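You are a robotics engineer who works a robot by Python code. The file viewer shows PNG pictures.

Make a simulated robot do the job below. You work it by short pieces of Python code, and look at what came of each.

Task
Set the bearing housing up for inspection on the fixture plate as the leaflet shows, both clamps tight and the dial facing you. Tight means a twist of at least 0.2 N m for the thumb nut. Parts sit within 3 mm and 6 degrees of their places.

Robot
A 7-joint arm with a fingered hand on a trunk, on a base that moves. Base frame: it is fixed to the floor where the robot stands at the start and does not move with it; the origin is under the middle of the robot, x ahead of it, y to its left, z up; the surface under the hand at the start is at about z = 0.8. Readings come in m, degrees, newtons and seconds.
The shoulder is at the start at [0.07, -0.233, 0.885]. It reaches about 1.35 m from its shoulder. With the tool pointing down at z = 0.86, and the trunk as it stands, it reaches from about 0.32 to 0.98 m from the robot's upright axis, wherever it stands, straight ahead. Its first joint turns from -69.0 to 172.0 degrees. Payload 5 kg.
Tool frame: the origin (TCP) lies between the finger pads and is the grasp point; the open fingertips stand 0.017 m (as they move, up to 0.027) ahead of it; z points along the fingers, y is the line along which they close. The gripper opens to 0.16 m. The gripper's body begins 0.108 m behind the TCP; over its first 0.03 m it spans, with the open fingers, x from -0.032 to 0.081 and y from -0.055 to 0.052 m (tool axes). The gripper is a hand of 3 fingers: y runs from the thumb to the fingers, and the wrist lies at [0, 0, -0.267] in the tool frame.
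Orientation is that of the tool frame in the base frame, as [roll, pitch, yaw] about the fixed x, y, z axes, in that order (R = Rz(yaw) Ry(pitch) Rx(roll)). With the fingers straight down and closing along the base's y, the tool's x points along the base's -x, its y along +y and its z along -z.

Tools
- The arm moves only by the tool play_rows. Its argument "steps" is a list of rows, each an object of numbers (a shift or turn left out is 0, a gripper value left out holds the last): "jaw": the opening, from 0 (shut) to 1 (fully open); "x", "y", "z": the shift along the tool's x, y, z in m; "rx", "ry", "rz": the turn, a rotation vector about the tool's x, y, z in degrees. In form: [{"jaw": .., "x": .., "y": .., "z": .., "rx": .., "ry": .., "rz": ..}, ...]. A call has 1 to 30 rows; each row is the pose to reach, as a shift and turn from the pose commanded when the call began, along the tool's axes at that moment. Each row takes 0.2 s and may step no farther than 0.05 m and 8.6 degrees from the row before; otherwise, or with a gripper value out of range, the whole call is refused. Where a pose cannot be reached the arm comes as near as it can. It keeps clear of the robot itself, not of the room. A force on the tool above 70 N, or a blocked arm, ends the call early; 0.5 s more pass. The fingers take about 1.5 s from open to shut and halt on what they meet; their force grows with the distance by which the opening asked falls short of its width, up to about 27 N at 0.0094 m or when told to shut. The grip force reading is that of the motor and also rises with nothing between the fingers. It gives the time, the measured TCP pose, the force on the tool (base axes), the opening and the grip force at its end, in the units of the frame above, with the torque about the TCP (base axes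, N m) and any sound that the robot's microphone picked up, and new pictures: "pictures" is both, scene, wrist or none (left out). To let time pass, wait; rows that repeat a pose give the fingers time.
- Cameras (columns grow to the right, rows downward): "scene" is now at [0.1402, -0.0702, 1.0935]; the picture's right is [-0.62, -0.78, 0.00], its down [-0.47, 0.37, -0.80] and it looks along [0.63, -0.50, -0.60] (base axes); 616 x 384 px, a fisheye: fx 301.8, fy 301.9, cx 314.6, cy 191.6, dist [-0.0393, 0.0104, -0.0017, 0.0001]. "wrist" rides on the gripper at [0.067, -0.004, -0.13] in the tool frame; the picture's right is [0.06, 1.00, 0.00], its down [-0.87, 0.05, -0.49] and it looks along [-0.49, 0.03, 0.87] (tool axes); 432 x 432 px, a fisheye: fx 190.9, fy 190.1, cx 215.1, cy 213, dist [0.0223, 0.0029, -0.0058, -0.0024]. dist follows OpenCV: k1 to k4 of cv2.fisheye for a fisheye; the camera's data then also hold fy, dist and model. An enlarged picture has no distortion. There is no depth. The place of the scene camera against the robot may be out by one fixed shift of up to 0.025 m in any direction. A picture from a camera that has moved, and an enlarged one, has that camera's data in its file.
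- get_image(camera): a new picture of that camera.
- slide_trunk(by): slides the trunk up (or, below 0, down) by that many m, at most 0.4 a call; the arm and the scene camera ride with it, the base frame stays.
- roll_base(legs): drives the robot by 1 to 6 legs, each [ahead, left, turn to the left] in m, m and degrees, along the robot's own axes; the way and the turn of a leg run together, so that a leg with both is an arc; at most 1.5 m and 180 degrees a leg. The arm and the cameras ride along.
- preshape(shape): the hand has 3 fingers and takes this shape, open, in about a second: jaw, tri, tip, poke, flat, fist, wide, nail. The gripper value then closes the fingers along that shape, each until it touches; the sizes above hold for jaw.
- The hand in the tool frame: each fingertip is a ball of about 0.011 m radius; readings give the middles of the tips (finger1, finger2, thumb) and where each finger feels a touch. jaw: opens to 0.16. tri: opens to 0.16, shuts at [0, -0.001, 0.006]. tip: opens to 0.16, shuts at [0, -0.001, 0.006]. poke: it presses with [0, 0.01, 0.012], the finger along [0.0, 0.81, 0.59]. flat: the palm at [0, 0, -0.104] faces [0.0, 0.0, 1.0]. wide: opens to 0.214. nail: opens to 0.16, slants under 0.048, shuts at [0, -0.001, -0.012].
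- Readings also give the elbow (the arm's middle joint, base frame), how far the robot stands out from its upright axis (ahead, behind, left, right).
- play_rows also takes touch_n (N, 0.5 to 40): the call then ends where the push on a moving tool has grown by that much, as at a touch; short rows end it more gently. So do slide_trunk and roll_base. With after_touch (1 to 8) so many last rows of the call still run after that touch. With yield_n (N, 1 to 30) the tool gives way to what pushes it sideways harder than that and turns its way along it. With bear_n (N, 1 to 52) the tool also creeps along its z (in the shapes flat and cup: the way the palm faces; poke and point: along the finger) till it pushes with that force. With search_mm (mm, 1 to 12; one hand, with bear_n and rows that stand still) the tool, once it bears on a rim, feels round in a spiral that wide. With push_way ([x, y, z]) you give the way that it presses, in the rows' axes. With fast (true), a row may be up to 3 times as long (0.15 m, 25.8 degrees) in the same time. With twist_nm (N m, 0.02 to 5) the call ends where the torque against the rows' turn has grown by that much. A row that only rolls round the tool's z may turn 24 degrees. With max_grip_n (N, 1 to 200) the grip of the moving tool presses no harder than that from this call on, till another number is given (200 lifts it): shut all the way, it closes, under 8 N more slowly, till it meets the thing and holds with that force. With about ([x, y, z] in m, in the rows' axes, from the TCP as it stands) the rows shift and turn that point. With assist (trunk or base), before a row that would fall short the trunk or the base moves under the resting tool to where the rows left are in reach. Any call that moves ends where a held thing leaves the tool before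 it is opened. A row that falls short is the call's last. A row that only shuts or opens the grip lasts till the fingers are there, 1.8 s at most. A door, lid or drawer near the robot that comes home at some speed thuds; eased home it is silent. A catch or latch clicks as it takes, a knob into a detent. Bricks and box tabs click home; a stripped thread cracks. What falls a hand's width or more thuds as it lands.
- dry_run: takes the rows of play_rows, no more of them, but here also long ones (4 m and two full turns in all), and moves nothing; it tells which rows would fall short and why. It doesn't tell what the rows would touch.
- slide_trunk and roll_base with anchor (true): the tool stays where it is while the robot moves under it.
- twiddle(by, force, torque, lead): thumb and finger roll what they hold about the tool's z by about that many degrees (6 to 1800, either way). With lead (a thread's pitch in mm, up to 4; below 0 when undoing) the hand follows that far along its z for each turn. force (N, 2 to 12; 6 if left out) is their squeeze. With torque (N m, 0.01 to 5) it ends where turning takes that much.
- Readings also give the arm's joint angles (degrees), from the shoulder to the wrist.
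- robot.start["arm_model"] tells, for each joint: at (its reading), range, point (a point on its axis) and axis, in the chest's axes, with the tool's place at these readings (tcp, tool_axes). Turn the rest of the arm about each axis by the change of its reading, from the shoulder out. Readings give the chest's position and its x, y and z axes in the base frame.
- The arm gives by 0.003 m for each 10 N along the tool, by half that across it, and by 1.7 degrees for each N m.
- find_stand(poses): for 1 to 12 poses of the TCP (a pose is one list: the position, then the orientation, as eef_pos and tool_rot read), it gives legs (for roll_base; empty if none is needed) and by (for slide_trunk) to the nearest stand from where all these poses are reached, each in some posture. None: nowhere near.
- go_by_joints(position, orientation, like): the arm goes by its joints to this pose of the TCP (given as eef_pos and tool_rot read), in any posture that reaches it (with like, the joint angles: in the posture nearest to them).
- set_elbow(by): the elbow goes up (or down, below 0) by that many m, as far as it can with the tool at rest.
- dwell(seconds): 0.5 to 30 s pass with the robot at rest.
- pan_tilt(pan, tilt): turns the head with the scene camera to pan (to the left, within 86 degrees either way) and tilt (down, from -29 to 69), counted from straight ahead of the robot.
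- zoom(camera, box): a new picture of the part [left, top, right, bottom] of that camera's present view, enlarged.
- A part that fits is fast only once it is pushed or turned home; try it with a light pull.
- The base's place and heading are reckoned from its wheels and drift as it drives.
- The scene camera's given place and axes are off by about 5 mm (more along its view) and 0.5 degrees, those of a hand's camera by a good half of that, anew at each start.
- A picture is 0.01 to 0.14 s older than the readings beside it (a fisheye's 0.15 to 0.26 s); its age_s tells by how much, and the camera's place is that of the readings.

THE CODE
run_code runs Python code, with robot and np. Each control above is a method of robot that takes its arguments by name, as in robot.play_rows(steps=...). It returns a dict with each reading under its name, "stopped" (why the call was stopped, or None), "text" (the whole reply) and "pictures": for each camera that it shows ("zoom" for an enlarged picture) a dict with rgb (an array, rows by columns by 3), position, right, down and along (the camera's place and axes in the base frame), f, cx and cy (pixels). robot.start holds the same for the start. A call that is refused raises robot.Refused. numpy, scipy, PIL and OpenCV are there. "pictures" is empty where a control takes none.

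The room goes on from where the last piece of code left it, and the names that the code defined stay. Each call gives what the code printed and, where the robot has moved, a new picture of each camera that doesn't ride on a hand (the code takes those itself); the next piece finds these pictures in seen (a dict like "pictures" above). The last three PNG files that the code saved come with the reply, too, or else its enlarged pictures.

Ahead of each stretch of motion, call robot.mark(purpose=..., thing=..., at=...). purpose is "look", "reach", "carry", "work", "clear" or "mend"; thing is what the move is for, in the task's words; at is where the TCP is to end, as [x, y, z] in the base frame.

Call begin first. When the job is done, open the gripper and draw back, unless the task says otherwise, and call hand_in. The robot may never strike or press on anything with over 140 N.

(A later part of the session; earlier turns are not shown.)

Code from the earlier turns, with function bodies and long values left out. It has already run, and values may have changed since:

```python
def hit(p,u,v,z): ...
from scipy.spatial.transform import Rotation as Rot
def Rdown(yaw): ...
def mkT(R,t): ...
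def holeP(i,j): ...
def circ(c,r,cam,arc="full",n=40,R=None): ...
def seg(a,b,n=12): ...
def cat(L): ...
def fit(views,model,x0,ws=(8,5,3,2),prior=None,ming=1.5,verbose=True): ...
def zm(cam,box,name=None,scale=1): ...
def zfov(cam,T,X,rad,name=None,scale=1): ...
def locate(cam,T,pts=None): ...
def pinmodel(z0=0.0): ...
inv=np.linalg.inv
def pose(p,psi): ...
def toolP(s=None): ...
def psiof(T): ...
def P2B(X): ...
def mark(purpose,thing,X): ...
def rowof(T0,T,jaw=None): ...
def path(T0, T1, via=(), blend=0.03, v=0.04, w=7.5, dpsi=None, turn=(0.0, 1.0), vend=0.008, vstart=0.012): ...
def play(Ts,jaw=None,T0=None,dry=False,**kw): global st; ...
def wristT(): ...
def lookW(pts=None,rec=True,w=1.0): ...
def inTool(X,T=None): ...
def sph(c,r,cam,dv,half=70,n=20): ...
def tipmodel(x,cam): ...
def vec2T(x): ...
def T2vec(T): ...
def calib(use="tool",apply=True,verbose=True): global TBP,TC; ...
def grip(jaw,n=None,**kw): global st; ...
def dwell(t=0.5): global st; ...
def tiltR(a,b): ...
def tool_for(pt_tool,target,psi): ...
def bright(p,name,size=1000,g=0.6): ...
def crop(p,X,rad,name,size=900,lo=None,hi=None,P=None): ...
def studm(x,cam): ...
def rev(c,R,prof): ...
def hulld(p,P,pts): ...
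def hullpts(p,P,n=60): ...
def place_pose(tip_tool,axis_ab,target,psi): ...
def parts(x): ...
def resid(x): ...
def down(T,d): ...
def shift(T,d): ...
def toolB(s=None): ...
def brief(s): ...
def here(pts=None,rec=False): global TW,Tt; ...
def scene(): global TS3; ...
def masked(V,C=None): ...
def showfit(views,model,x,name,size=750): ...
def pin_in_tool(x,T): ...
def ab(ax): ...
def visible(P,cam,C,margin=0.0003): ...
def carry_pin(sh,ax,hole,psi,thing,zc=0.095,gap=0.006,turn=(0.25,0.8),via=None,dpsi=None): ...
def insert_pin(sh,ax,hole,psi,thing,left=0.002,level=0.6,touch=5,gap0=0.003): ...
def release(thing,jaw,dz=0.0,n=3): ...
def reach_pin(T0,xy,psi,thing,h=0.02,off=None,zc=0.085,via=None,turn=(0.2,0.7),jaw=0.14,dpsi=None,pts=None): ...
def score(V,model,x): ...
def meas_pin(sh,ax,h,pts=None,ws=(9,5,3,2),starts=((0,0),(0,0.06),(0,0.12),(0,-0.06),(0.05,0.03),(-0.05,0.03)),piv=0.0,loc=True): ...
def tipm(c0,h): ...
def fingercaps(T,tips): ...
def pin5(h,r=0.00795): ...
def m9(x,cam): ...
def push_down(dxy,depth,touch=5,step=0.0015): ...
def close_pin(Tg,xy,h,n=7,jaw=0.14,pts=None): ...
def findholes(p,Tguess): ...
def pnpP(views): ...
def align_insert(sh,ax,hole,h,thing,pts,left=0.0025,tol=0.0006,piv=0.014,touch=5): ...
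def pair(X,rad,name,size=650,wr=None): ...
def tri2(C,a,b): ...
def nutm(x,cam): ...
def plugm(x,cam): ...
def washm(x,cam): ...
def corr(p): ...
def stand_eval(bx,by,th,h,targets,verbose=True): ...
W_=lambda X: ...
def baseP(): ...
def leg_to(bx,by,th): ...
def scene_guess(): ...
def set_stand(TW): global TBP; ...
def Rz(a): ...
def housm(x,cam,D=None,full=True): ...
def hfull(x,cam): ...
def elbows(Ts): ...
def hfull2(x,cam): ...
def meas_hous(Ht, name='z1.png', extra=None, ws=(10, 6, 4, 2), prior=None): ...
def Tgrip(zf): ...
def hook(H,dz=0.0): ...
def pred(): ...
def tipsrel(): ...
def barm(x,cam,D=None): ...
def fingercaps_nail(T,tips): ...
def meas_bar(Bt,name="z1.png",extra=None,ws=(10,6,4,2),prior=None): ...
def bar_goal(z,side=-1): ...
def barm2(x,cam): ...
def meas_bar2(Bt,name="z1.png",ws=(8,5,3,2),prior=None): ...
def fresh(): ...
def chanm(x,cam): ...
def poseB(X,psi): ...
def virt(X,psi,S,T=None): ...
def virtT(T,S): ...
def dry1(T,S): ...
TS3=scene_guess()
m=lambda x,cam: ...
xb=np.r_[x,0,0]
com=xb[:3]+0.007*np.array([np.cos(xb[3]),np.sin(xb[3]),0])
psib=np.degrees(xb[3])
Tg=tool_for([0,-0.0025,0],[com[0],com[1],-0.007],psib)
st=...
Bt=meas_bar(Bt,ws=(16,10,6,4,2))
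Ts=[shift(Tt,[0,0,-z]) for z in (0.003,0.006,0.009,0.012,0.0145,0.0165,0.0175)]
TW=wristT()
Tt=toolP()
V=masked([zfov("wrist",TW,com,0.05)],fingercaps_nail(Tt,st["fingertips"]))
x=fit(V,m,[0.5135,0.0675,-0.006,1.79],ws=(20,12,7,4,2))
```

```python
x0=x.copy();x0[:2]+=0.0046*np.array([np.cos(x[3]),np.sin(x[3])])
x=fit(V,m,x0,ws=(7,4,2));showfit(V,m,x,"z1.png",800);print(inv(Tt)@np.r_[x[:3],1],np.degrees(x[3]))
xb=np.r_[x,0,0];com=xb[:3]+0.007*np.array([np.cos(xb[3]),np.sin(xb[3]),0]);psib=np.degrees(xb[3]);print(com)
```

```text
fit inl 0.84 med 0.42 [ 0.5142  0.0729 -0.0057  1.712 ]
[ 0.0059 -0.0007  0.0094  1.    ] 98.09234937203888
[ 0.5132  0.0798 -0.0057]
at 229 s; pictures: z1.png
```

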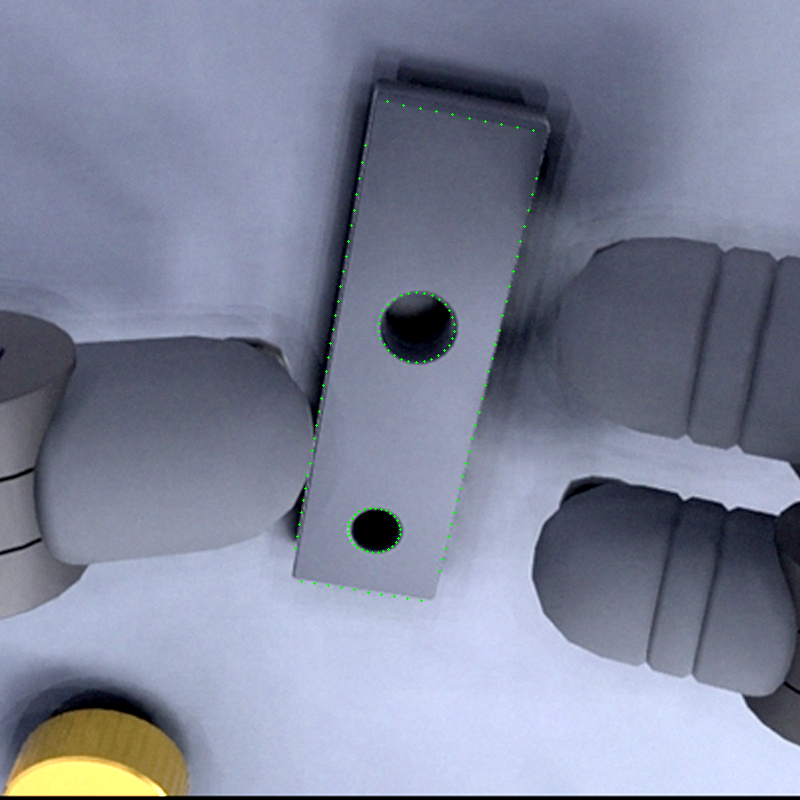

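```python
mark("mend","clamp bar",[com[0],com[1],-0.0097])
Tg=tool_for([0,-0.0022,-0.0042],com,psib)
Ts=path(Tt,Tg,v=0.005,vstart=0.005,vend=0.003,turn=(0,0.6));play(Ts,T0=Tt)
grip(0,10);dwell();print(st["fingertips"])
fresh();TW=wristT();Tt=toolP()
Bt=meas_bar(mkT(np.diag([-1,1,-1.]),[0.007,-0.002,-0.004]),ws=(16,10,6,4,2))
```

```text
t 229.8 P [ 0.5128  0.0787 -0.0093] psi 97.9 tilt [ 0.18 -0.27] F [ 0.2  0.2 -0.1] M [-0.01  0.   -0.01] w 0.0238 grip 0.2 q [ 126   -3 -134   61  -68   52  -48] STOP: None
t 231.1 P [ 0.5119  0.0804 -0.009 ] psi 98.0 tilt [ 0.18 -0.18] F [0.5 0.1 1. ] M [0.   0.01 0.  ] w 0.0135 grip 5.1 q [ 126   -3 -134   61  -68   53  -48] STOP: None
    ['touch: [[0.015, 0.0085, -0.0047], [-0.0142, 0.008, -0.005], [0.0, -0.0122, -0.0037]]']
   tips [[0.016, 0.0158, -0.0121], [-0.0146, 0.017, -0.0124], [-0.0002, -0.0208, -0.0135]]
t 231.6 P [ 0.5119  0.0804 -0.009 ] psi 98.0 tilt [ 0.19 -0.18] F [ 1.  -0.4  2.1] M [0.04 0.   0.03] w 0.013 grip 5.1 q [ 126   -3 -134   61  -68   53  -48] STOP: None
    ['touch: [[0.0159, 0.008, -0.0048], [-0.0155, 0.0084, -0.0051], [-0.0008, -0.0121, -0.0037]]']
[[0.016, 0.0158, -0.0121], [-0.0146, 0.017, -0.0124], [-0.0002, -0.0208, -0.0135]]
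  fit inl 0.56 med 0.23 [ 0.5135  0.0723 -0.0028  1.7076 -0.0085  0.0382]
bar in P [ 0.5135  0.0723 -0.0028] small hole [ 0.5094  0.102  -0.0039] yaw 97.84 tilt [-0.48  2.19] in tool [ 0.0082 -0.0005 -0.0062] [-0.9994 -0.003   0.0354] [-0.0354  0.0003 -0.9994]
at 232 s; pictures: scene, z1.png
```

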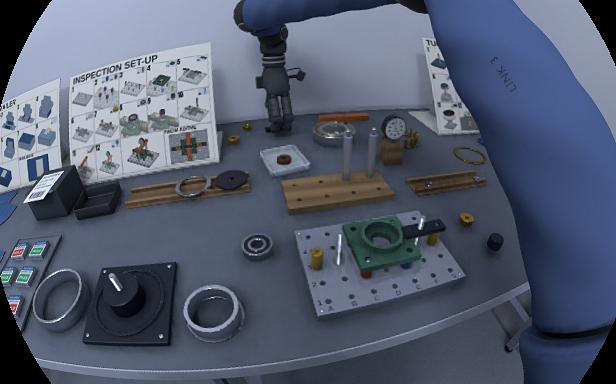

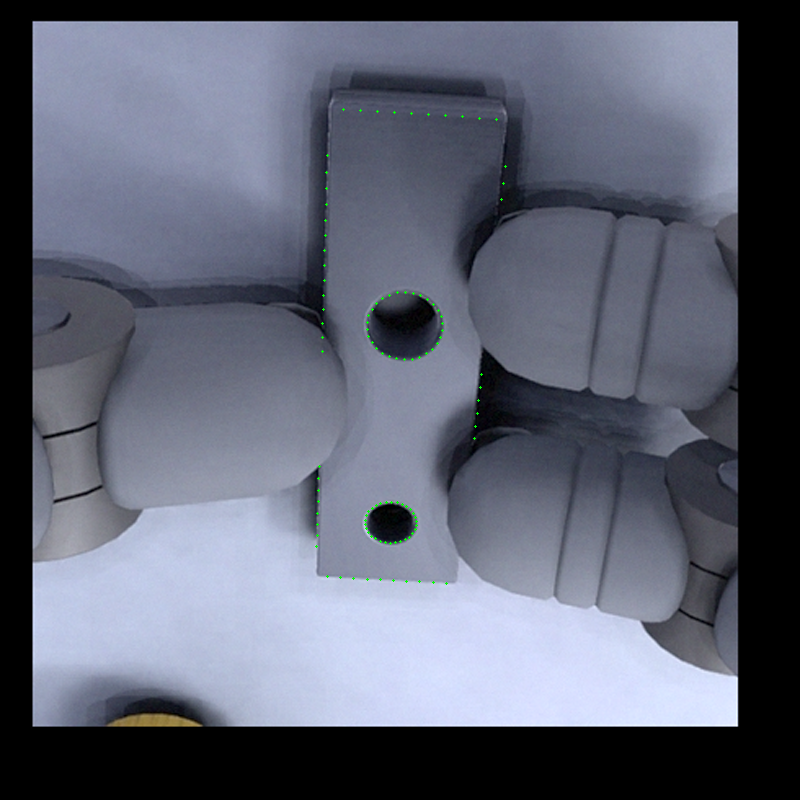

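```python
mark("carry","clamp bar",[0,0.068,0.037])
Ts=[shift(Tt,[0,0,z]) for z in (0.0007,0.0014,0.002,0.0026,0.0032,0.0038,0.0044,0.005,0.006,0.008,0.011,0.015)]
play(Ts,0,T0=Tt);dwell();print(st["fingertips"])
fresh();TW=wristT();Tt=toolP()
Bt=meas_bar(mkT(np.diag([-1,1,-1.]),[0.007,-0.001,-0.002]),ws=(16,10,6,4,2))
```

```text
t 234.3 P [0.513  0.0792 0.0057] psi 98.0 tilt [ 0.13 -0.16] F [ 0.5  0.6 -0.2] M [-0.01  0.   -0.01] w 0.0106 grip 9.4 q [ 127   -3 -135   60  -69   54  -50] STOP: None
    ['touch: [[0.0142, 0.0084, -0.0024], [-0.0153, 0.009, -0.0022], [0.0011, -0.0103, -0.0011]]']
t 234.8 P [0.5129 0.0791 0.0053] psi 98.0 tilt [ 0.11 -0.2 ] F [ 0.2 -0.3 -0.9] M [0.01 0.01 0.04] w 0.0106 grip 10.5 q [ 127   -3 -135   60  -69   54  -50] STOP: None
    ['touch: [[0.0135, 0.009, -0.0015], [-0.0147, 0.0094, -0.002], [0.0004, -0.0103, -0.0012]]']
[[0.016, 0.0158, -0.0121], [-0.0146, 0.017, -0.0124], [-0.0005, -0.019, -0.0118]]
  fit inl 0.60 med 0.25 [0.5143 0.071  0.0099 1.7092 0.0307 0.0482]
bar in P [0.5143 0.071  0.0099] small hole [0.5101 0.1007 0.0086] yaw 97.93 tilt [1.76 2.76] in tool [ 0.0082 -0.0003 -0.0046] [-0.9992 -0.0003  0.0397] [-0.0397 -0.0385 -0.9985]
at 235 s; pictures: scene, z1.png
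```

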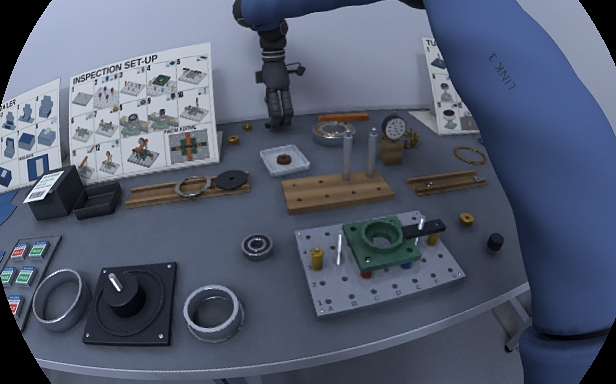

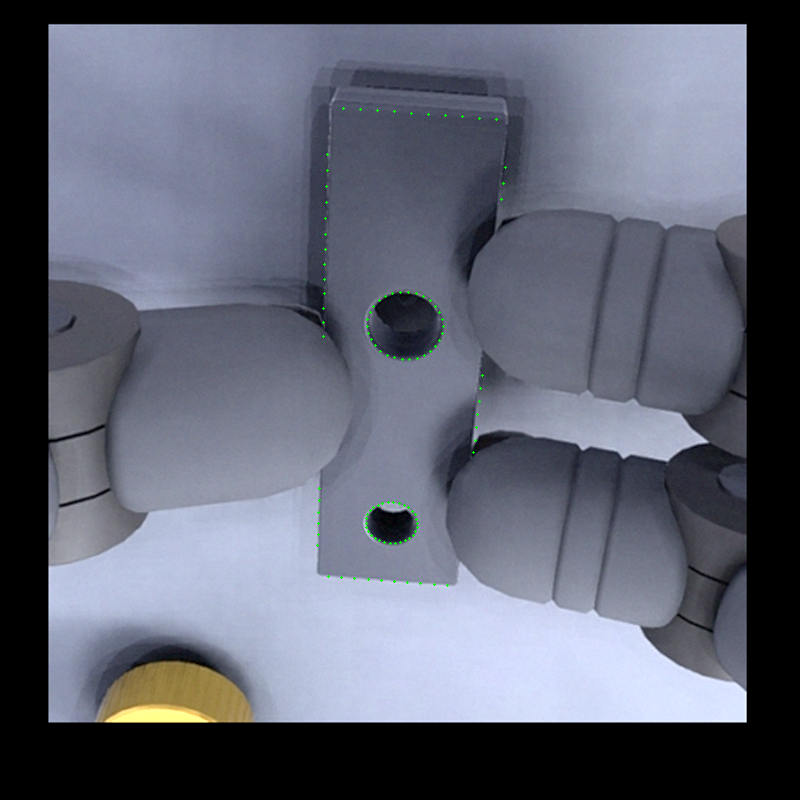

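```python
Bt[:3,:3]=np.diag([-1,1,-1.])@Rz(0.0);Bt[:3,3]=[0.0075,-0.0003,-0.003]
Tg=bar_goal(0.073,+1);print(Tg[:3,3],psiof(Tg))
p0=Tt[:3,3]
Ts=path(Tt,Tg,via=[[p0[0]-0.005,p0[1],0.06],[0.25,0.075,0.085],[Tg[0,3]+0.012,Tg[1,3],0.09]],blend=0.06,v=0.028,vstart=0.006,vend=0.003)
print(len(Ts));play(Ts,T0=Tt);dwell();print(st["fingertips"])
fresh();TW=wristT()
V=zfov("wrist",TW,[0,0.03,0],0.11)
G=np.vstack([circ(holeP(i,j),0.00415,V["position"],n=16)[0] for i in range(7) for j in range(5)])
czw=crop(V,[0,0.03,0],0.11,"z1.png",1000,P=G)
```

```text
[-0.0003  0.0675  0.07  ] 89.99999999999999
23
t 239.7 P [-0.0003  0.0686  0.0723] psi 90.3 tilt [-0.15  0.17] F [ 0.   0.1 -0.9] M [-0.03 -0.04  0.01] w 0.0103 grip 9.7 q [ 148   31 -101  134  -66   48    9] STOP: None
    ['touch: [[0.0126, 0.0095, -0.0017], [-0.0159, 0.0085, -0.0009], [0.0027, -0.0101, -0.0012]]']
t 240.2 P [0.     0.0686 0.0728] psi 90.3 tilt [-0.25  0.23] F [-0.3 -0.2 -0.8] M [ 0.02 -0.01 -0.01] w 0.0103 grip 10.0 q [ 148   31 -101  134  -66   48    9] STOP: None
    ['touch: [[0.0129, 0.0097, -0.0025], [-0.0175, 0.0096, -0.001], [0.004, -0.0097, -0.0007]]']
[[0.016, 0.0158, -0.0121], [-0.015, 0.0166, -0.0106], [0.0006, -0.0194, -0.0129]]
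at 240 s; pictures: scene, z1.png
```

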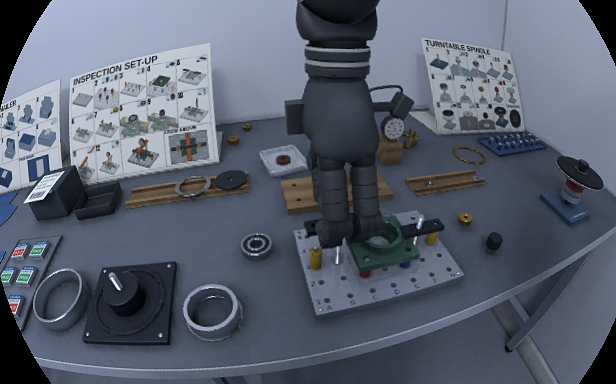

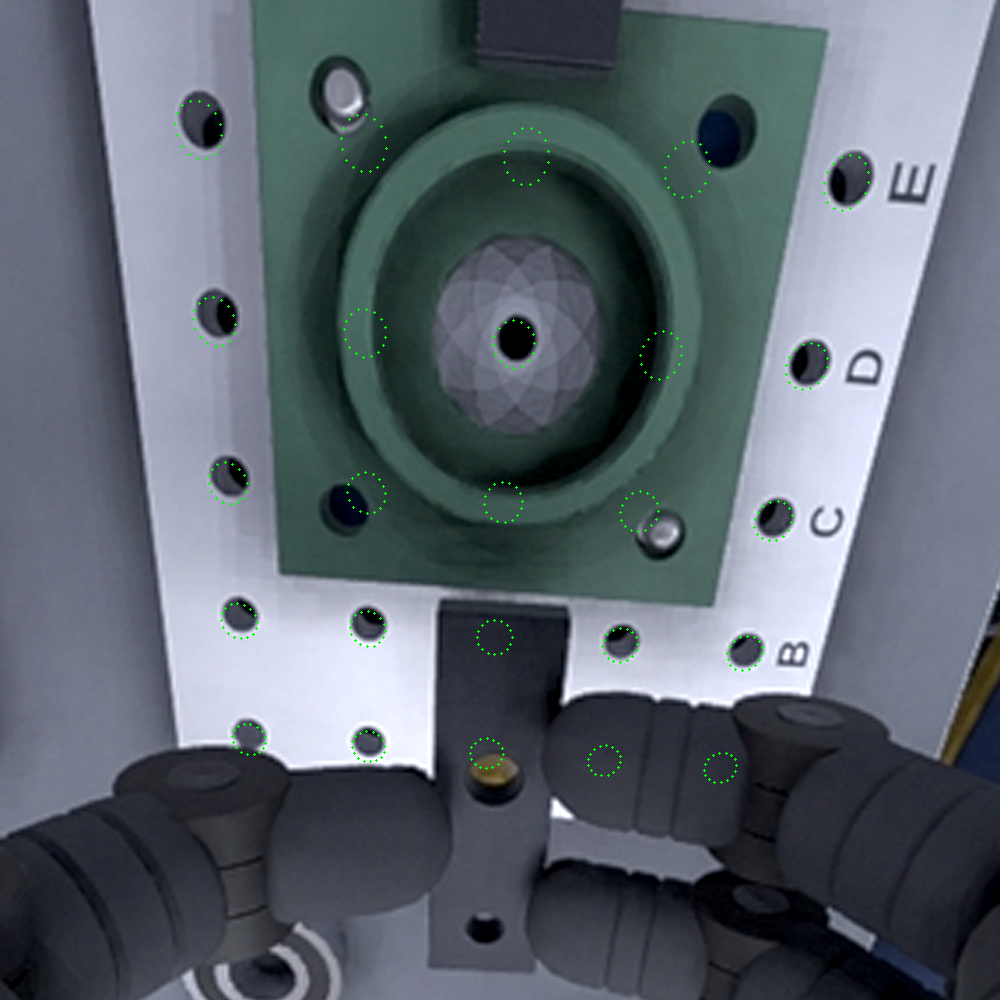

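```python
OCC={(0,2),(1,2),(5,2),(6,2)}|{(i,j) for i in (2,3,4) for j in (1,2,3)}
APTS=[([0,0.03,0],0.10),([0,-0.04,0],0.09)]
here(APTS,True);set_stand(TW);scene()
BVIS=[(-0.026,-0.018,10)]
Bt=meas_bar(Bt,"z2.png")
H=Tt@Bt
Vs=zfov("scene",TS3,H[:3,3]+[0,0.007,-0.01],0.05)
xx=np.r_[H[:3,3],np.pi/2,0,0]
P=cat(barm(xx,Vs["position"]))[0];P2=P-[0,0,0.008]
Cs=crop(Vs,H[:3,3]+[0,0.007,-0.01],0.05,"z1.png",1000,P=np.vstack([P,P2[:80]]))
```

```text
wrist located: rms mm 0.077 n 25
   tool (camera) [0.0002 0.0699 0.073 ] psi 90.61 tilt [-0.23  0.14] minus reading mm [0.1 1.2 0.1]
plate in base [0.5231 0.0301 0.8116] -35.76635312675683
scene located: rms mm 0.022 n 19
  fit inl 0.63 med 0.25 [ 0.0002  0.0621  0.077   1.5838 -0.0065  0.0556]
bar in P [0.0002 0.0621 0.077 ] small hole [-0.0001  0.0921  0.0753] yaw 90.74 tilt [-0.37  3.19] in tool [ 0.0077  0.     -0.0041] [-0.9983  0.0019  0.0581] [-0.0581  0.0098 -0.9983]
at 240 s; pictures: z2.png, z1.png
```

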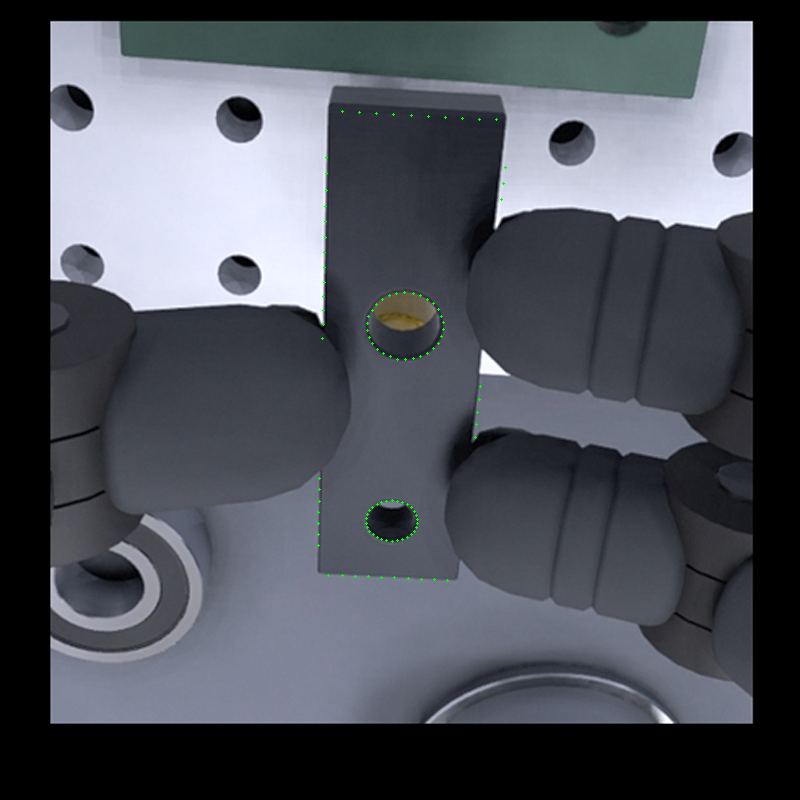

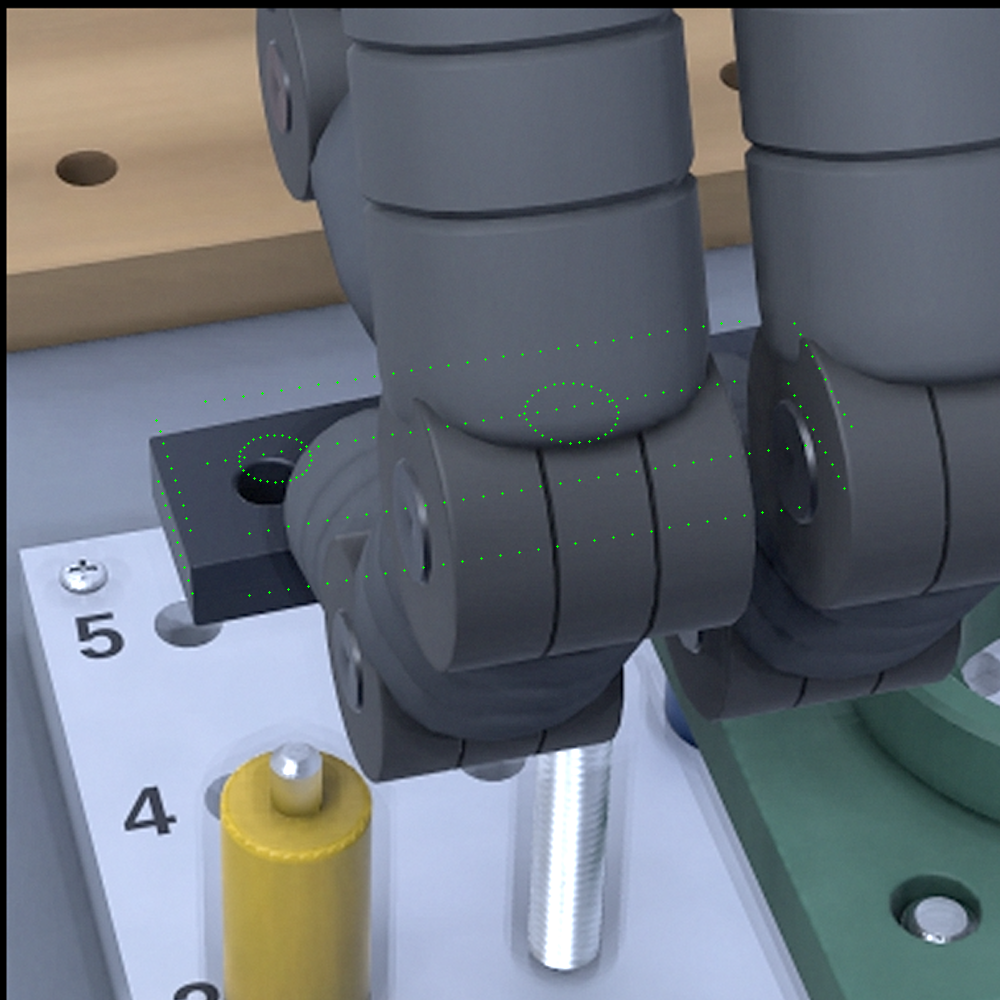

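```python
def barm2(x,cam):
    if np.linalg.norm(cam-np.array(x[:3]))<0.3: return barm(x,cam)
    R=tiltR(x[4],x[5])@Rz(x[3]);c=np.array(x[:3]);W_=lambda v:c+R@np.array(v,float);w,a,b=0.0099,0.04,0.026;cl=R.T@(cam-c);s=np.sign(cl[1])
    L=[seg(W_([u0,yy,zz]),W_([u1,yy,zz]),n=n) for u0,u1,n,yy,zz in ((0.04,0.029,14,w*s,0),(0.04,0.02,20,-w*s,0),(0.04,0.028,14,w*s,-0.008),(-0.016,-0.02,6,-w*s,0))]
    L+=[seg(W_([a,w,0]),W_([a,-w,0]),n=16),seg(W_([a,w*s,0]),W_([a,w*s,-0.008]),n=8)]
    return L
Bt=meas_bar2(Bt,ws=(10,8,5,3,2))
```

```text
fit inl 0.67 med 0.33 [0.0003 0.0629 0.0754 1.5846 0.0086 0.0363]
bar in P [0.0003 0.0629 0.0754] small hole [-0.0001  0.0929  0.0743] yaw 90.79 tilt [0.49 2.08] in tool [ 0.007  -0.0001 -0.0024] [-0.9992  0.0031  0.0386] [-0.0386 -0.0049 -0.9992]
at 240 s; pictures: z1.png
```

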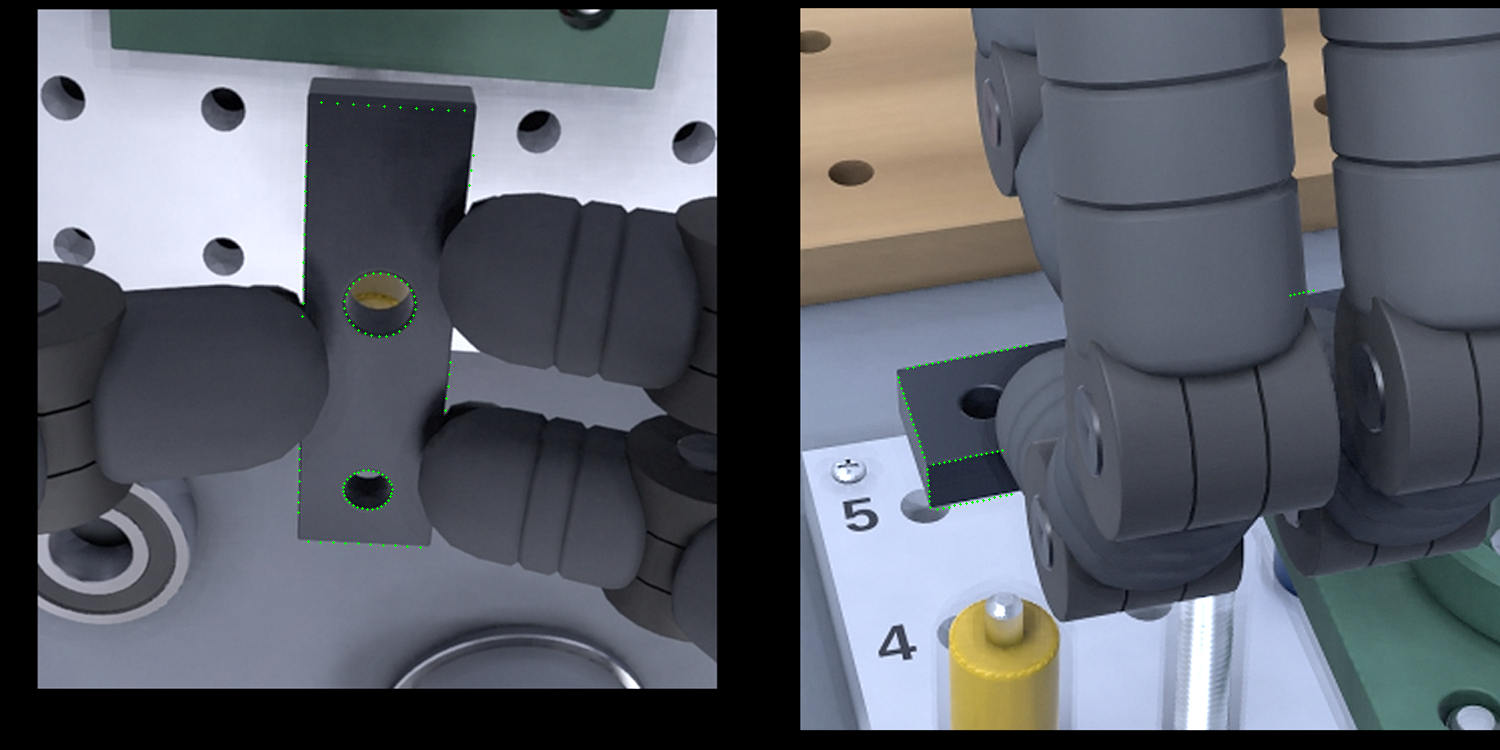

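```python
Tg=bar_goal(0.0680,+1)
Ts=path(Tt,Tg,v=0.004,vstart=0.004,vend=0.003);play(Ts,T0=Tt);dwell()
fresh();here(APTS,True);scene();Bt=meas_bar2(Bt)
```

```text
t 241.1 P [-0.0031  0.0671  0.0652] psi 89.5 tilt [0.55 2.07] F [-0.7 -0.2  0. ] M [-0.02 -0.04  0.03] w 0.0103 grip 9.7 q [ 147   33 -101  136  -64   46   11] STOP: None
    ['touch: [[0.0125, 0.0092, -0.0019], [-0.0169, 0.0089, -0.0001], [0.0032, -0.0105, -0.0009]]']
t 241.6 P [-0.0009  0.066   0.0654] psi 89.6 tilt [0.32 2.1 ] F [-0.1 -0.7 -1. ] M [0.01 0.02 0.03] w 0.0103 grip 10.2 q [ 147   33 -101  136  -64   47   11] STOP: None
    ['touch: [[0.013, 0.0092, -0.0022], [-0.0167, 0.0092, -0.0015], [0.0034, -0.0103, -0.0012]]']
wrist located: rms mm 0.071 n 25
   tool (camera) [-0.0013  0.066   0.065 ] psi 89.55 tilt [0.33 2.16] minus reading mm [-0.4 -0.  -0.4]
scene located: rms mm 0.021 n 19
  fit inl 0.66 med 0.30 [-0.0012  0.0591  0.0669  1.5664 -0.0015 -0.0056]
bar in P [-0.0012  0.0591  0.0669] small hole [-0.0011  0.0891  0.067 ] yaw 89.75 tilt [-0.08 -0.32] in tool [ 0.0068 -0.0001 -0.0021] [-0.9995  0.0036  0.0321] [-0.0321 -0.004  -0.9995]
at 242 s; pictures: scene, z1.png
```

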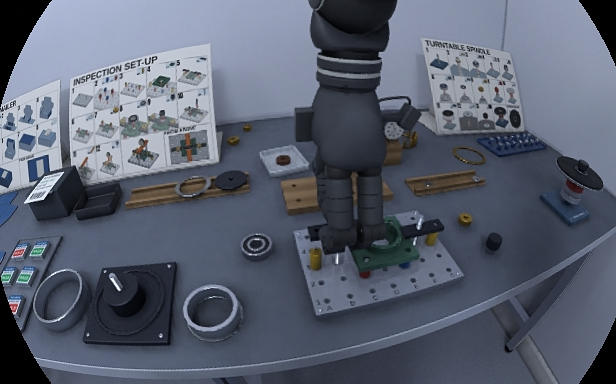

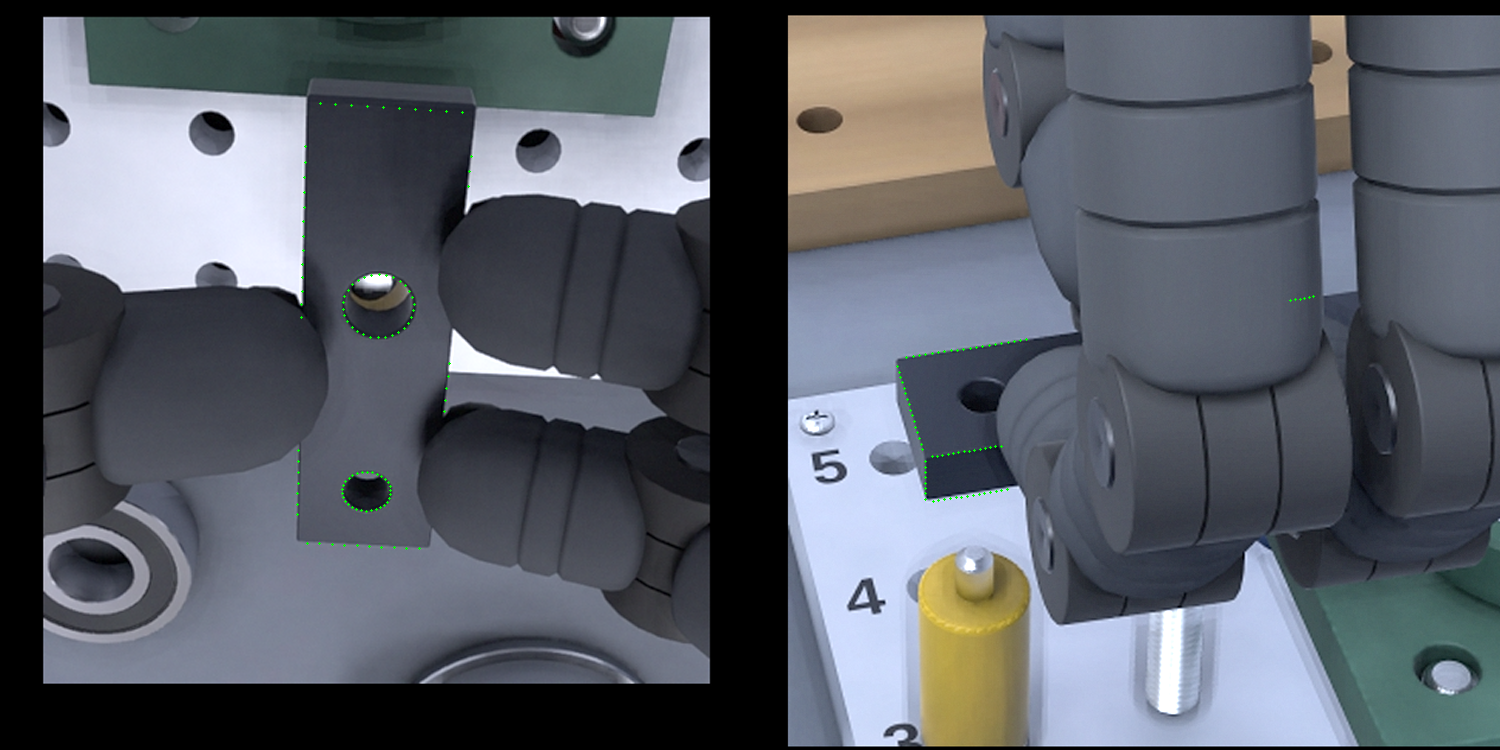

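```python
T1=shift(Tt,[0.0012,0.0009,0])
Ts=[shift(T1,[0,0,-z]) for z in (0,0.0005,0.002,0.004,0.007,0.011,0.015,0.018,0.020,0.022,0.024,0.026,0.0275,0.029)]
play(Ts,T0=Tt,touch_n=3.5);dwell()
fresh();here(APTS,True);scene();Bt=meas_bar2(Bt)
```

```text
t 245.2 P [0.0007 0.0672 0.0365] psi 89.6 tilt [0.38 2.09] F [ 0.  -0.4  0.3] M [-0.   -0.01  0.  ] w 0.0106 grip 10.1 q [ 144   33 -102  137  -64   43   12] STOP: stopped in row 14: the force on the tool changed by as much as was asked; the commanded pose now lies on the row's line, as far along as the tool got
    ['touch: [[0.0127, 0.0089, -0.0015], [-0.0175, 0.0092, -0.0022], [0.0028, -0.0106, -0.0021]]']
t 245.7 P [0.0007 0.0672 0.0365] psi 89.6 tilt [0.38 2.09] F [-0.2 -0.3  0.1] M [-0.01  0.01  0.01] w 0.0106 grip 10.1 q [ 144   33 -102  137  -64   43   12] STOP: None
    ['touch: [[0.0129, 0.0096, -0.0012], [-0.0178, 0.0091, -0.0013], [0.0028, -0.0108, -0.0017]]']
wrist located: rms mm 0.074 n 25
   tool (camera) [0.0003 0.0666 0.0359] psi 89.55 tilt [0.34 2.09] minus reading mm [-0.4 -0.6 -0.6]
scene located: rms mm 0.063 n 17
  fit inl 0.62 med 0.35 [ 0.0005  0.0597  0.0378  1.5661  0.0014 -0.0049]
bar in P [0.0005 0.0597 0.0378] small hole [0.0006 0.0897 0.0379] yaw 89.73 tilt [ 0.08 -0.28] in tool [ 0.0069 -0.0002 -0.0021] [-0.9995  0.0034  0.0317] [-0.0317 -0.0072 -0.9995]
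at 246 s; pictures: scene, z1.png
```

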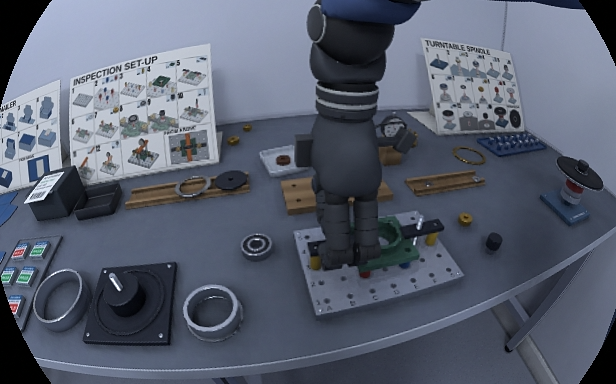

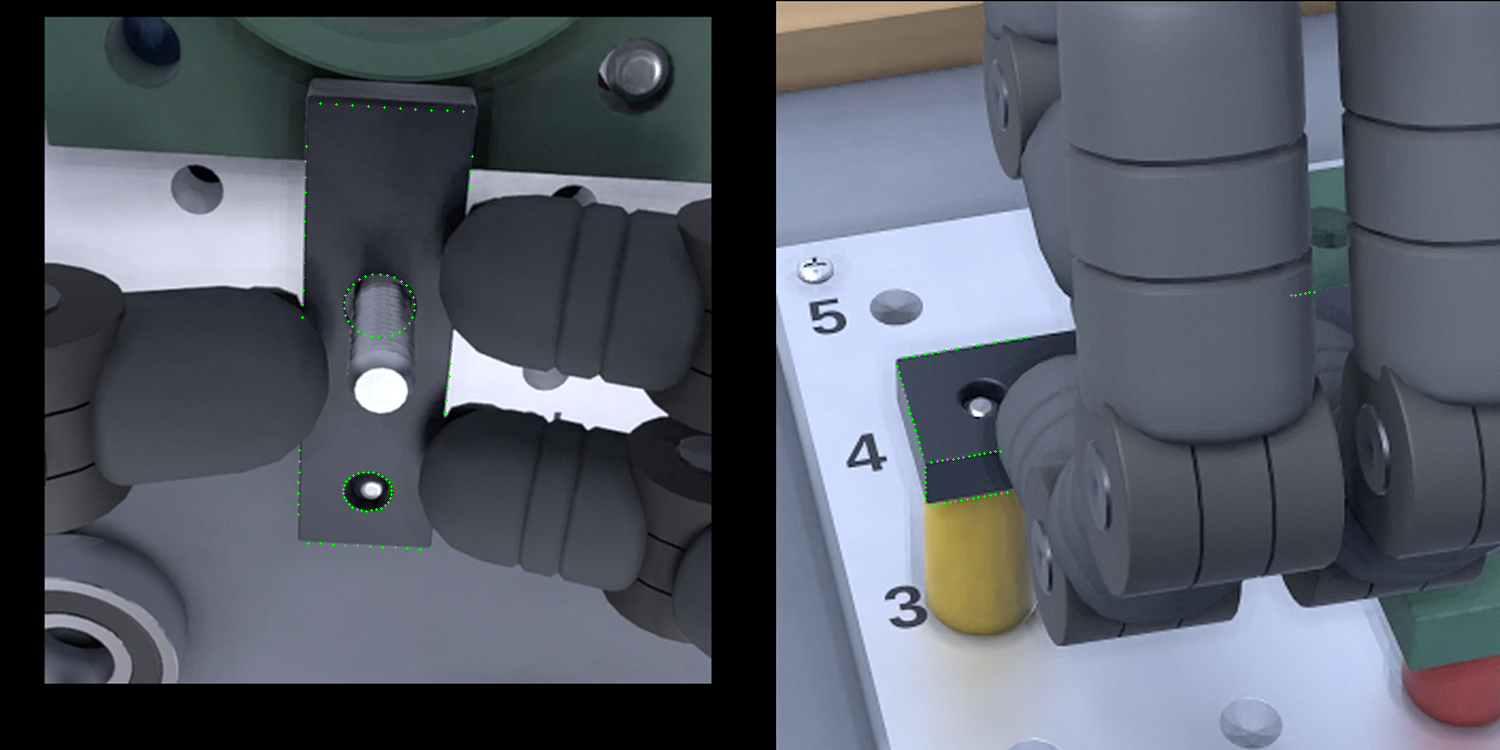

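```python
def tiltpose(p,psi,ax=0.0,ay=0.0): return mkT(Rdown(psi)@Rot.from_euler('xy',[ax,ay],degrees=True).as_matrix(),p)
Th=tiltpose([0.1419,-0.3143,0.022],0,-3)
print("thumb",(Th@[0,-0.03,-0.012,1])[:3],"finger",(Th@[0.015,0.03,-0.012,1])[:3])
p0=Tt[:3,3]
Ts=path(Tt,Th,via=[[p0[0],p0[1],0.10],[0.03,-0.12,0.11],[0.1419,-0.3143,0.075]],blend=0.05,v=0.04,vstart=0.006,vend=0.004,turn=(0.15,0.85))
play(Ts,T0=Tt,dry=True)
for X in ([0.135,-0.18,-0.010],[0.135,-0.34,-0.01],[0.16,-0.35,-0.013]):
    print(robot.dry_run(steps=[rowof(Tt,pose(np.array(X)+[0,0,0.04],90)),rowof(Tt,pose(X,90))])["text"][:200])
```

```text
thumb [ 0.1419 -0.3449  0.0324] finger [ 0.1269 -0.285   0.0356]
20 every row is in reach
fingertips at the last pose, as now bent (base frame): [[0.451, -0.285, 0.847], [0.475, -0.303, 0.846], [0.443, -0.323, 0.846]]
every row is in reach
fingertips at the last pose, as now bent (base frame): [[0.505, -0.196, 0.814], [0.523, -0.172, 0.813], [0.543, -0.205, 0.815]]
every row is in reach
fingertips at the last pose, as now bent (base frame): [[0.412, -0.326, 0.814], [0.429, -0.302, 0.813], [0.449, -0.334, 0.815]]
every row is in reach
fingertips at the last pose, as now bent (base frame): [[0.426, -0.349, 0.811], [0.444, -0.325, 0.81], [0.463, -0.357, 0.812]]
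at 246 s; pictures: scene
```

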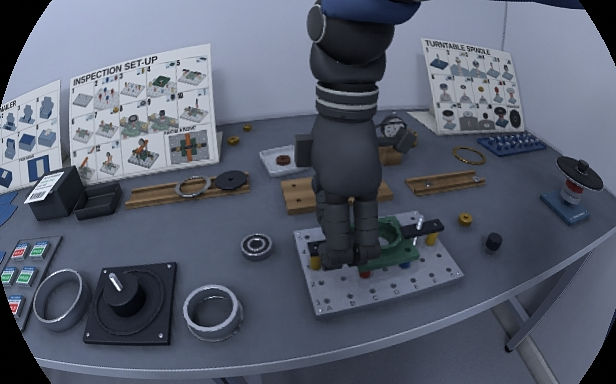

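```python
mark("clear","clamp bar",Tt[:3,3]+[0,0,0.06])
play([Tt],[0.17],T0=Tt)
mark("reach","washer",[0.1419,-0.3143,-0.0095])
play(Ts,0.225,T0=Tt);dwell();print(st["fingertips"])
fresh();TW=wristT();Tt=toolP();scene()
V,C=pair([0.145,-0.305,0],0.045,"z1.png",800)
```

```text
t 246.9 P [0.0006 0.0673 0.0365] psi 89.6 tilt [0.38 2.1 ] F [ 0.2 -0.3  0.3] M [ 0.   -0.02 -0.02] w 0.0252 grip 0.0 q [ 144   33 -102  137  -64   43   12] STOP: None
t 251.5 P [ 0.1413 -0.3157  0.0215] psi 0.2 tilt [-0.01  2.94] F [ 0.4 -0.1 -0.5] M [-0.03  0.    0.01] w 0.0348 grip 0.1 q [ 153   51 -138  112  -81   36   39] STOP: None
t 252.0 P [ 0.1415 -0.3157  0.0215] psi 0.2 tilt [0.01 2.96] F [-0.3  0.1  0.2] M [ 0.02  0.   -0.01] w 0.0348 grip 0.0 q [ 153   51 -138  112  -81   36   39] STOP: None
[[0.0164, 0.0297, -0.0119], [-0.0155, 0.0289, -0.0124], [-0.0004, -0.0297, -0.0134]]
scene located: rms mm 0.063 n 24
at 252 s; pictures: scene, z1.png
```

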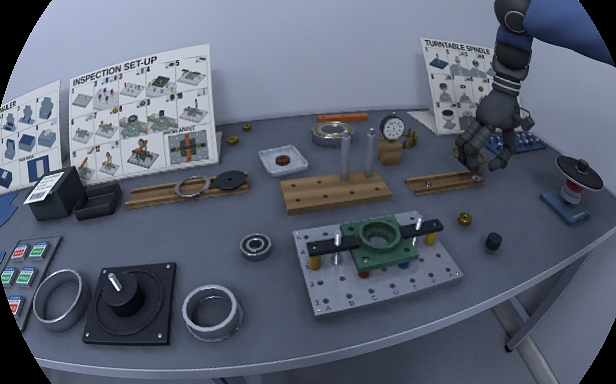

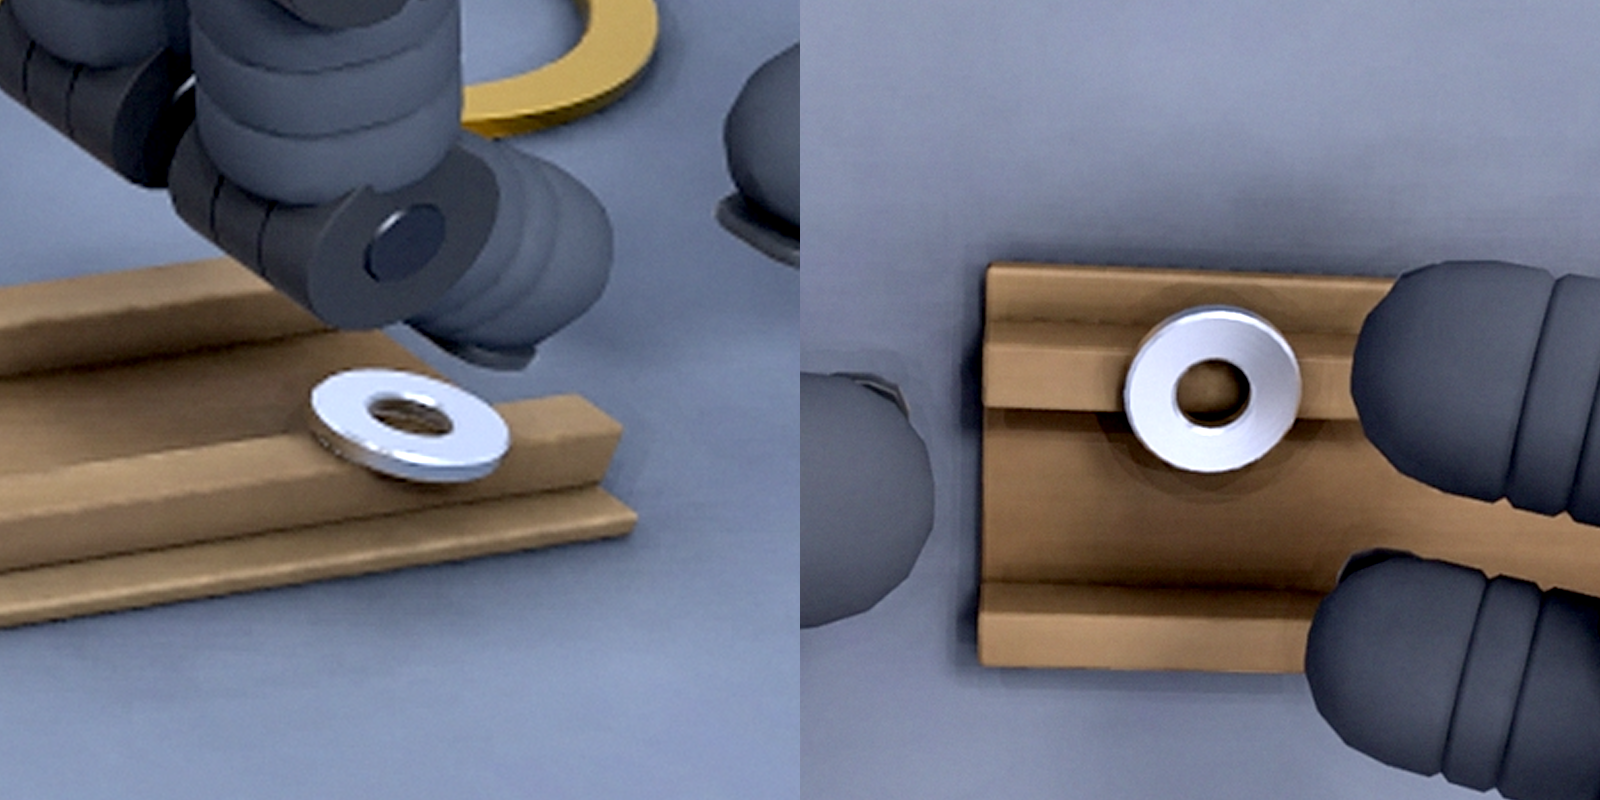

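```python
def chanfar(x,cam):
    x0,y0,z0,yaw=x[:4];R=Rz(yaw);W_=lambda v:np.array([x0,y0,z0])+R@np.array(v,float);wi,wo,wb=0.014,0.022,0.0285;zf=-0.008
    cl=R.T@(cam-W_([0,0,0]))
    if np.linalg.norm(cl)<0.3:
        L=[seg(W_([a,0.001,z]),W_([a,l,z]),n=int(l*900)) for a,z,l in [(wo,0,0.038),(wi,0,0.038),(-wi,0,0.015),(-wo,0,0.015),(-wb,zf,0.045)]]
        L+=[seg(W_([wo,0,0]),W_([wi,0,0]),n=8),seg(W_([-wo,0,0]),W_([-wi,0,0]),n=8),seg(W_([-0.012,0,zf]),W_([0.012,0,zf]),n=12)]
    else:
        L=[seg(W_([a,l0,z]),W_([a,l,z]),n=int((l-l0)*900)) for a,z,l0,l in [(-wi,0,0.001,0.012),(-wo,0,0.001,0.012),(-wo,0,0.04,0.075),(-wo,zf,0.001,0.07),(-wb,zf,0.001,0.07),(wi,zf,0.03,0.06),(wo,0,0.04,0.06)]]
        L+=[seg(W_([-wo,0,0]),W_([-wi,0,0]),n=8),seg(W_([-wo,0,0]),W_([-wo,0,zf]),n=8)]
    c=W_([x[4],x[5],0.003]);L+=[circ(c,0.0098,cam,"far"),circ(c,0.0046,cam,"near"),circ(c-[0,0,0.0028],0.0099,cam,"near")]
    return L
xs=fit([V[0]],lambda x,cam:chanfar([x[0],x[1],-0.0031,0,x[2],x[3]],cam),[0.1598,-0.330,-0.018,0.026],ws=(8,5,3,2))
showfit([V[0]],lambda x,cam:chanfar([x[0],x[1],-0.0031,0,x[2],x[3]],cam),xs,"z1.png",800)
xw=fit([V[1]],chanfar,[0.1598,-0.330,-0.0031,0,-0.018,0.026],ws=(16,10,6,3,2));showfit([V[1]],chanfar,xw,"z2.png",800)
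```

```text
fit inl 0.86 med 0.44 [ 0.1602 -0.3296 -0.0176  0.0253]
Traceback (most recent call last):
  File "code147", line 14, in <module>
    xw=fit([V[1]],chanfar,[0.1598,-0.330,-0.0031,0,-0.018,0.026],ws=(16,10,6,3,2));showfit([V[1]],chanfar,xw,"z2.png",800)
  File "code13", line 76, in fit
    sres=least_squares(f,x,loss='cauchy',f_scale=max(0.4,w/5),x_scale='jac',max_nfev=30);x=sres.x
  File "code13", line 73, in f
    r=[(((proj(p,cat(model(y,p["position"]))[0])-T_)*nn).sum(1))*ok for p,(T_,nn,ok) in zip(views,tg)]
          ~~~~~~~~~~~~~~~~~~~~~~~~~~~~~~~~~~~~~~^~~
ValueError: operands could not be broadcast together with shapes (293,2) (222,2)
at 252 s; pictures: z1.png
```

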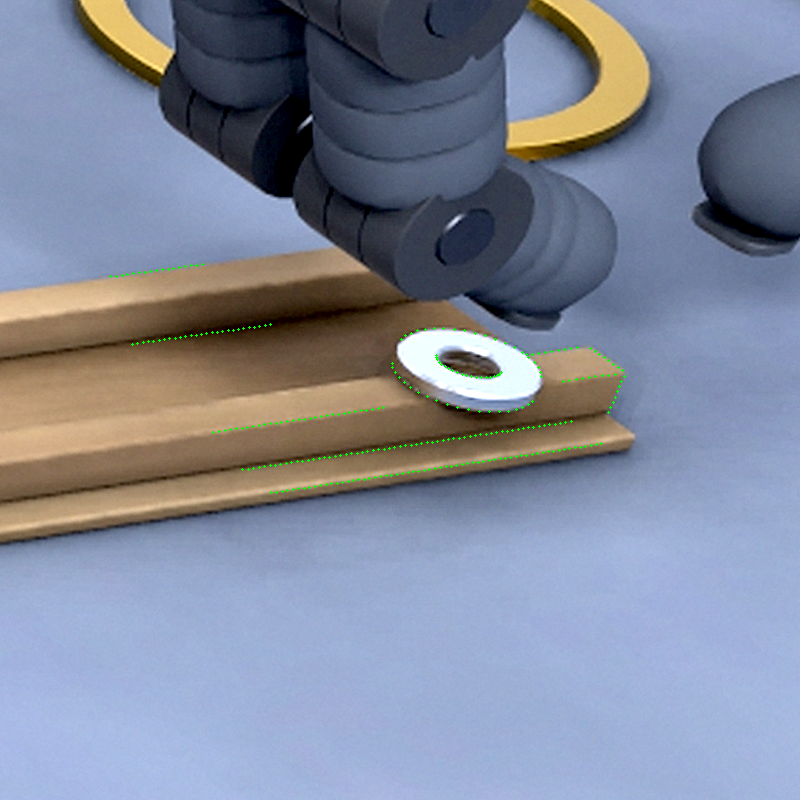

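```python
def isW(cam): return np.linalg.norm(cam-TS3[:3,3])>0.05
def chanfar(x,cam):
    x0,y0,z0,yaw=x[:4];R=Rz(yaw);W_=lambda v:np.array([x0,y0,z0])+R@np.array(v,float);wi,wo,wb=0.014,0.022,0.0285;zf=-0.008
    L=[seg(W_([a,0.001,z]),W_([a,l,z]),n=int(l*900)) for a,z,l in [(wo,0,0.038),(wi,0,0.038),(-wi,0,0.015),(-wo,0,0.015),(-wb,zf,0.045)]]
    L+=[seg(W_([wo,0,0]),W_([wi,0,0]),n=8),seg(W_([-wo,0,0]),W_([-wi,0,0]),n=8),seg(W_([-0.012,0,zf]),W_([0.012,0,zf]),n=12)]
    c=W_([x[4],x[5],0.003]);L+=[circ(c,0.0098,cam,"far"),circ(c,0.0046,cam,"near"),circ(c-[0,0,0.0028],0.0099,cam,"near")]
    return L
a=hit(C[1],1214-800,393,0.0);b=hit(C[1],985-800,405,-0.003);print(a,b)
x0=[b[0]+0.014,b[1],-0.0031,0,a[0]-b[0]-0.014,a[1]-b[1]]
xw=fit([V[1]],chanfar,x0,ws=(7,5,3,2),prior=[0.002,0.002,0.002,0.02,0.002,0.002]);showfit([V[1]],chanfar,xw,"z2.png",800)
```

```text
[ 0.1438 -0.3038  0.    ] [ 0.1478 -0.3294 -0.003 ]
  fit inl 0.85 med 0.19 [ 0.1633 -0.3298 -0.0049  0.0009 -0.0182  0.0263]
at 252 s; pictures: z2.png
```

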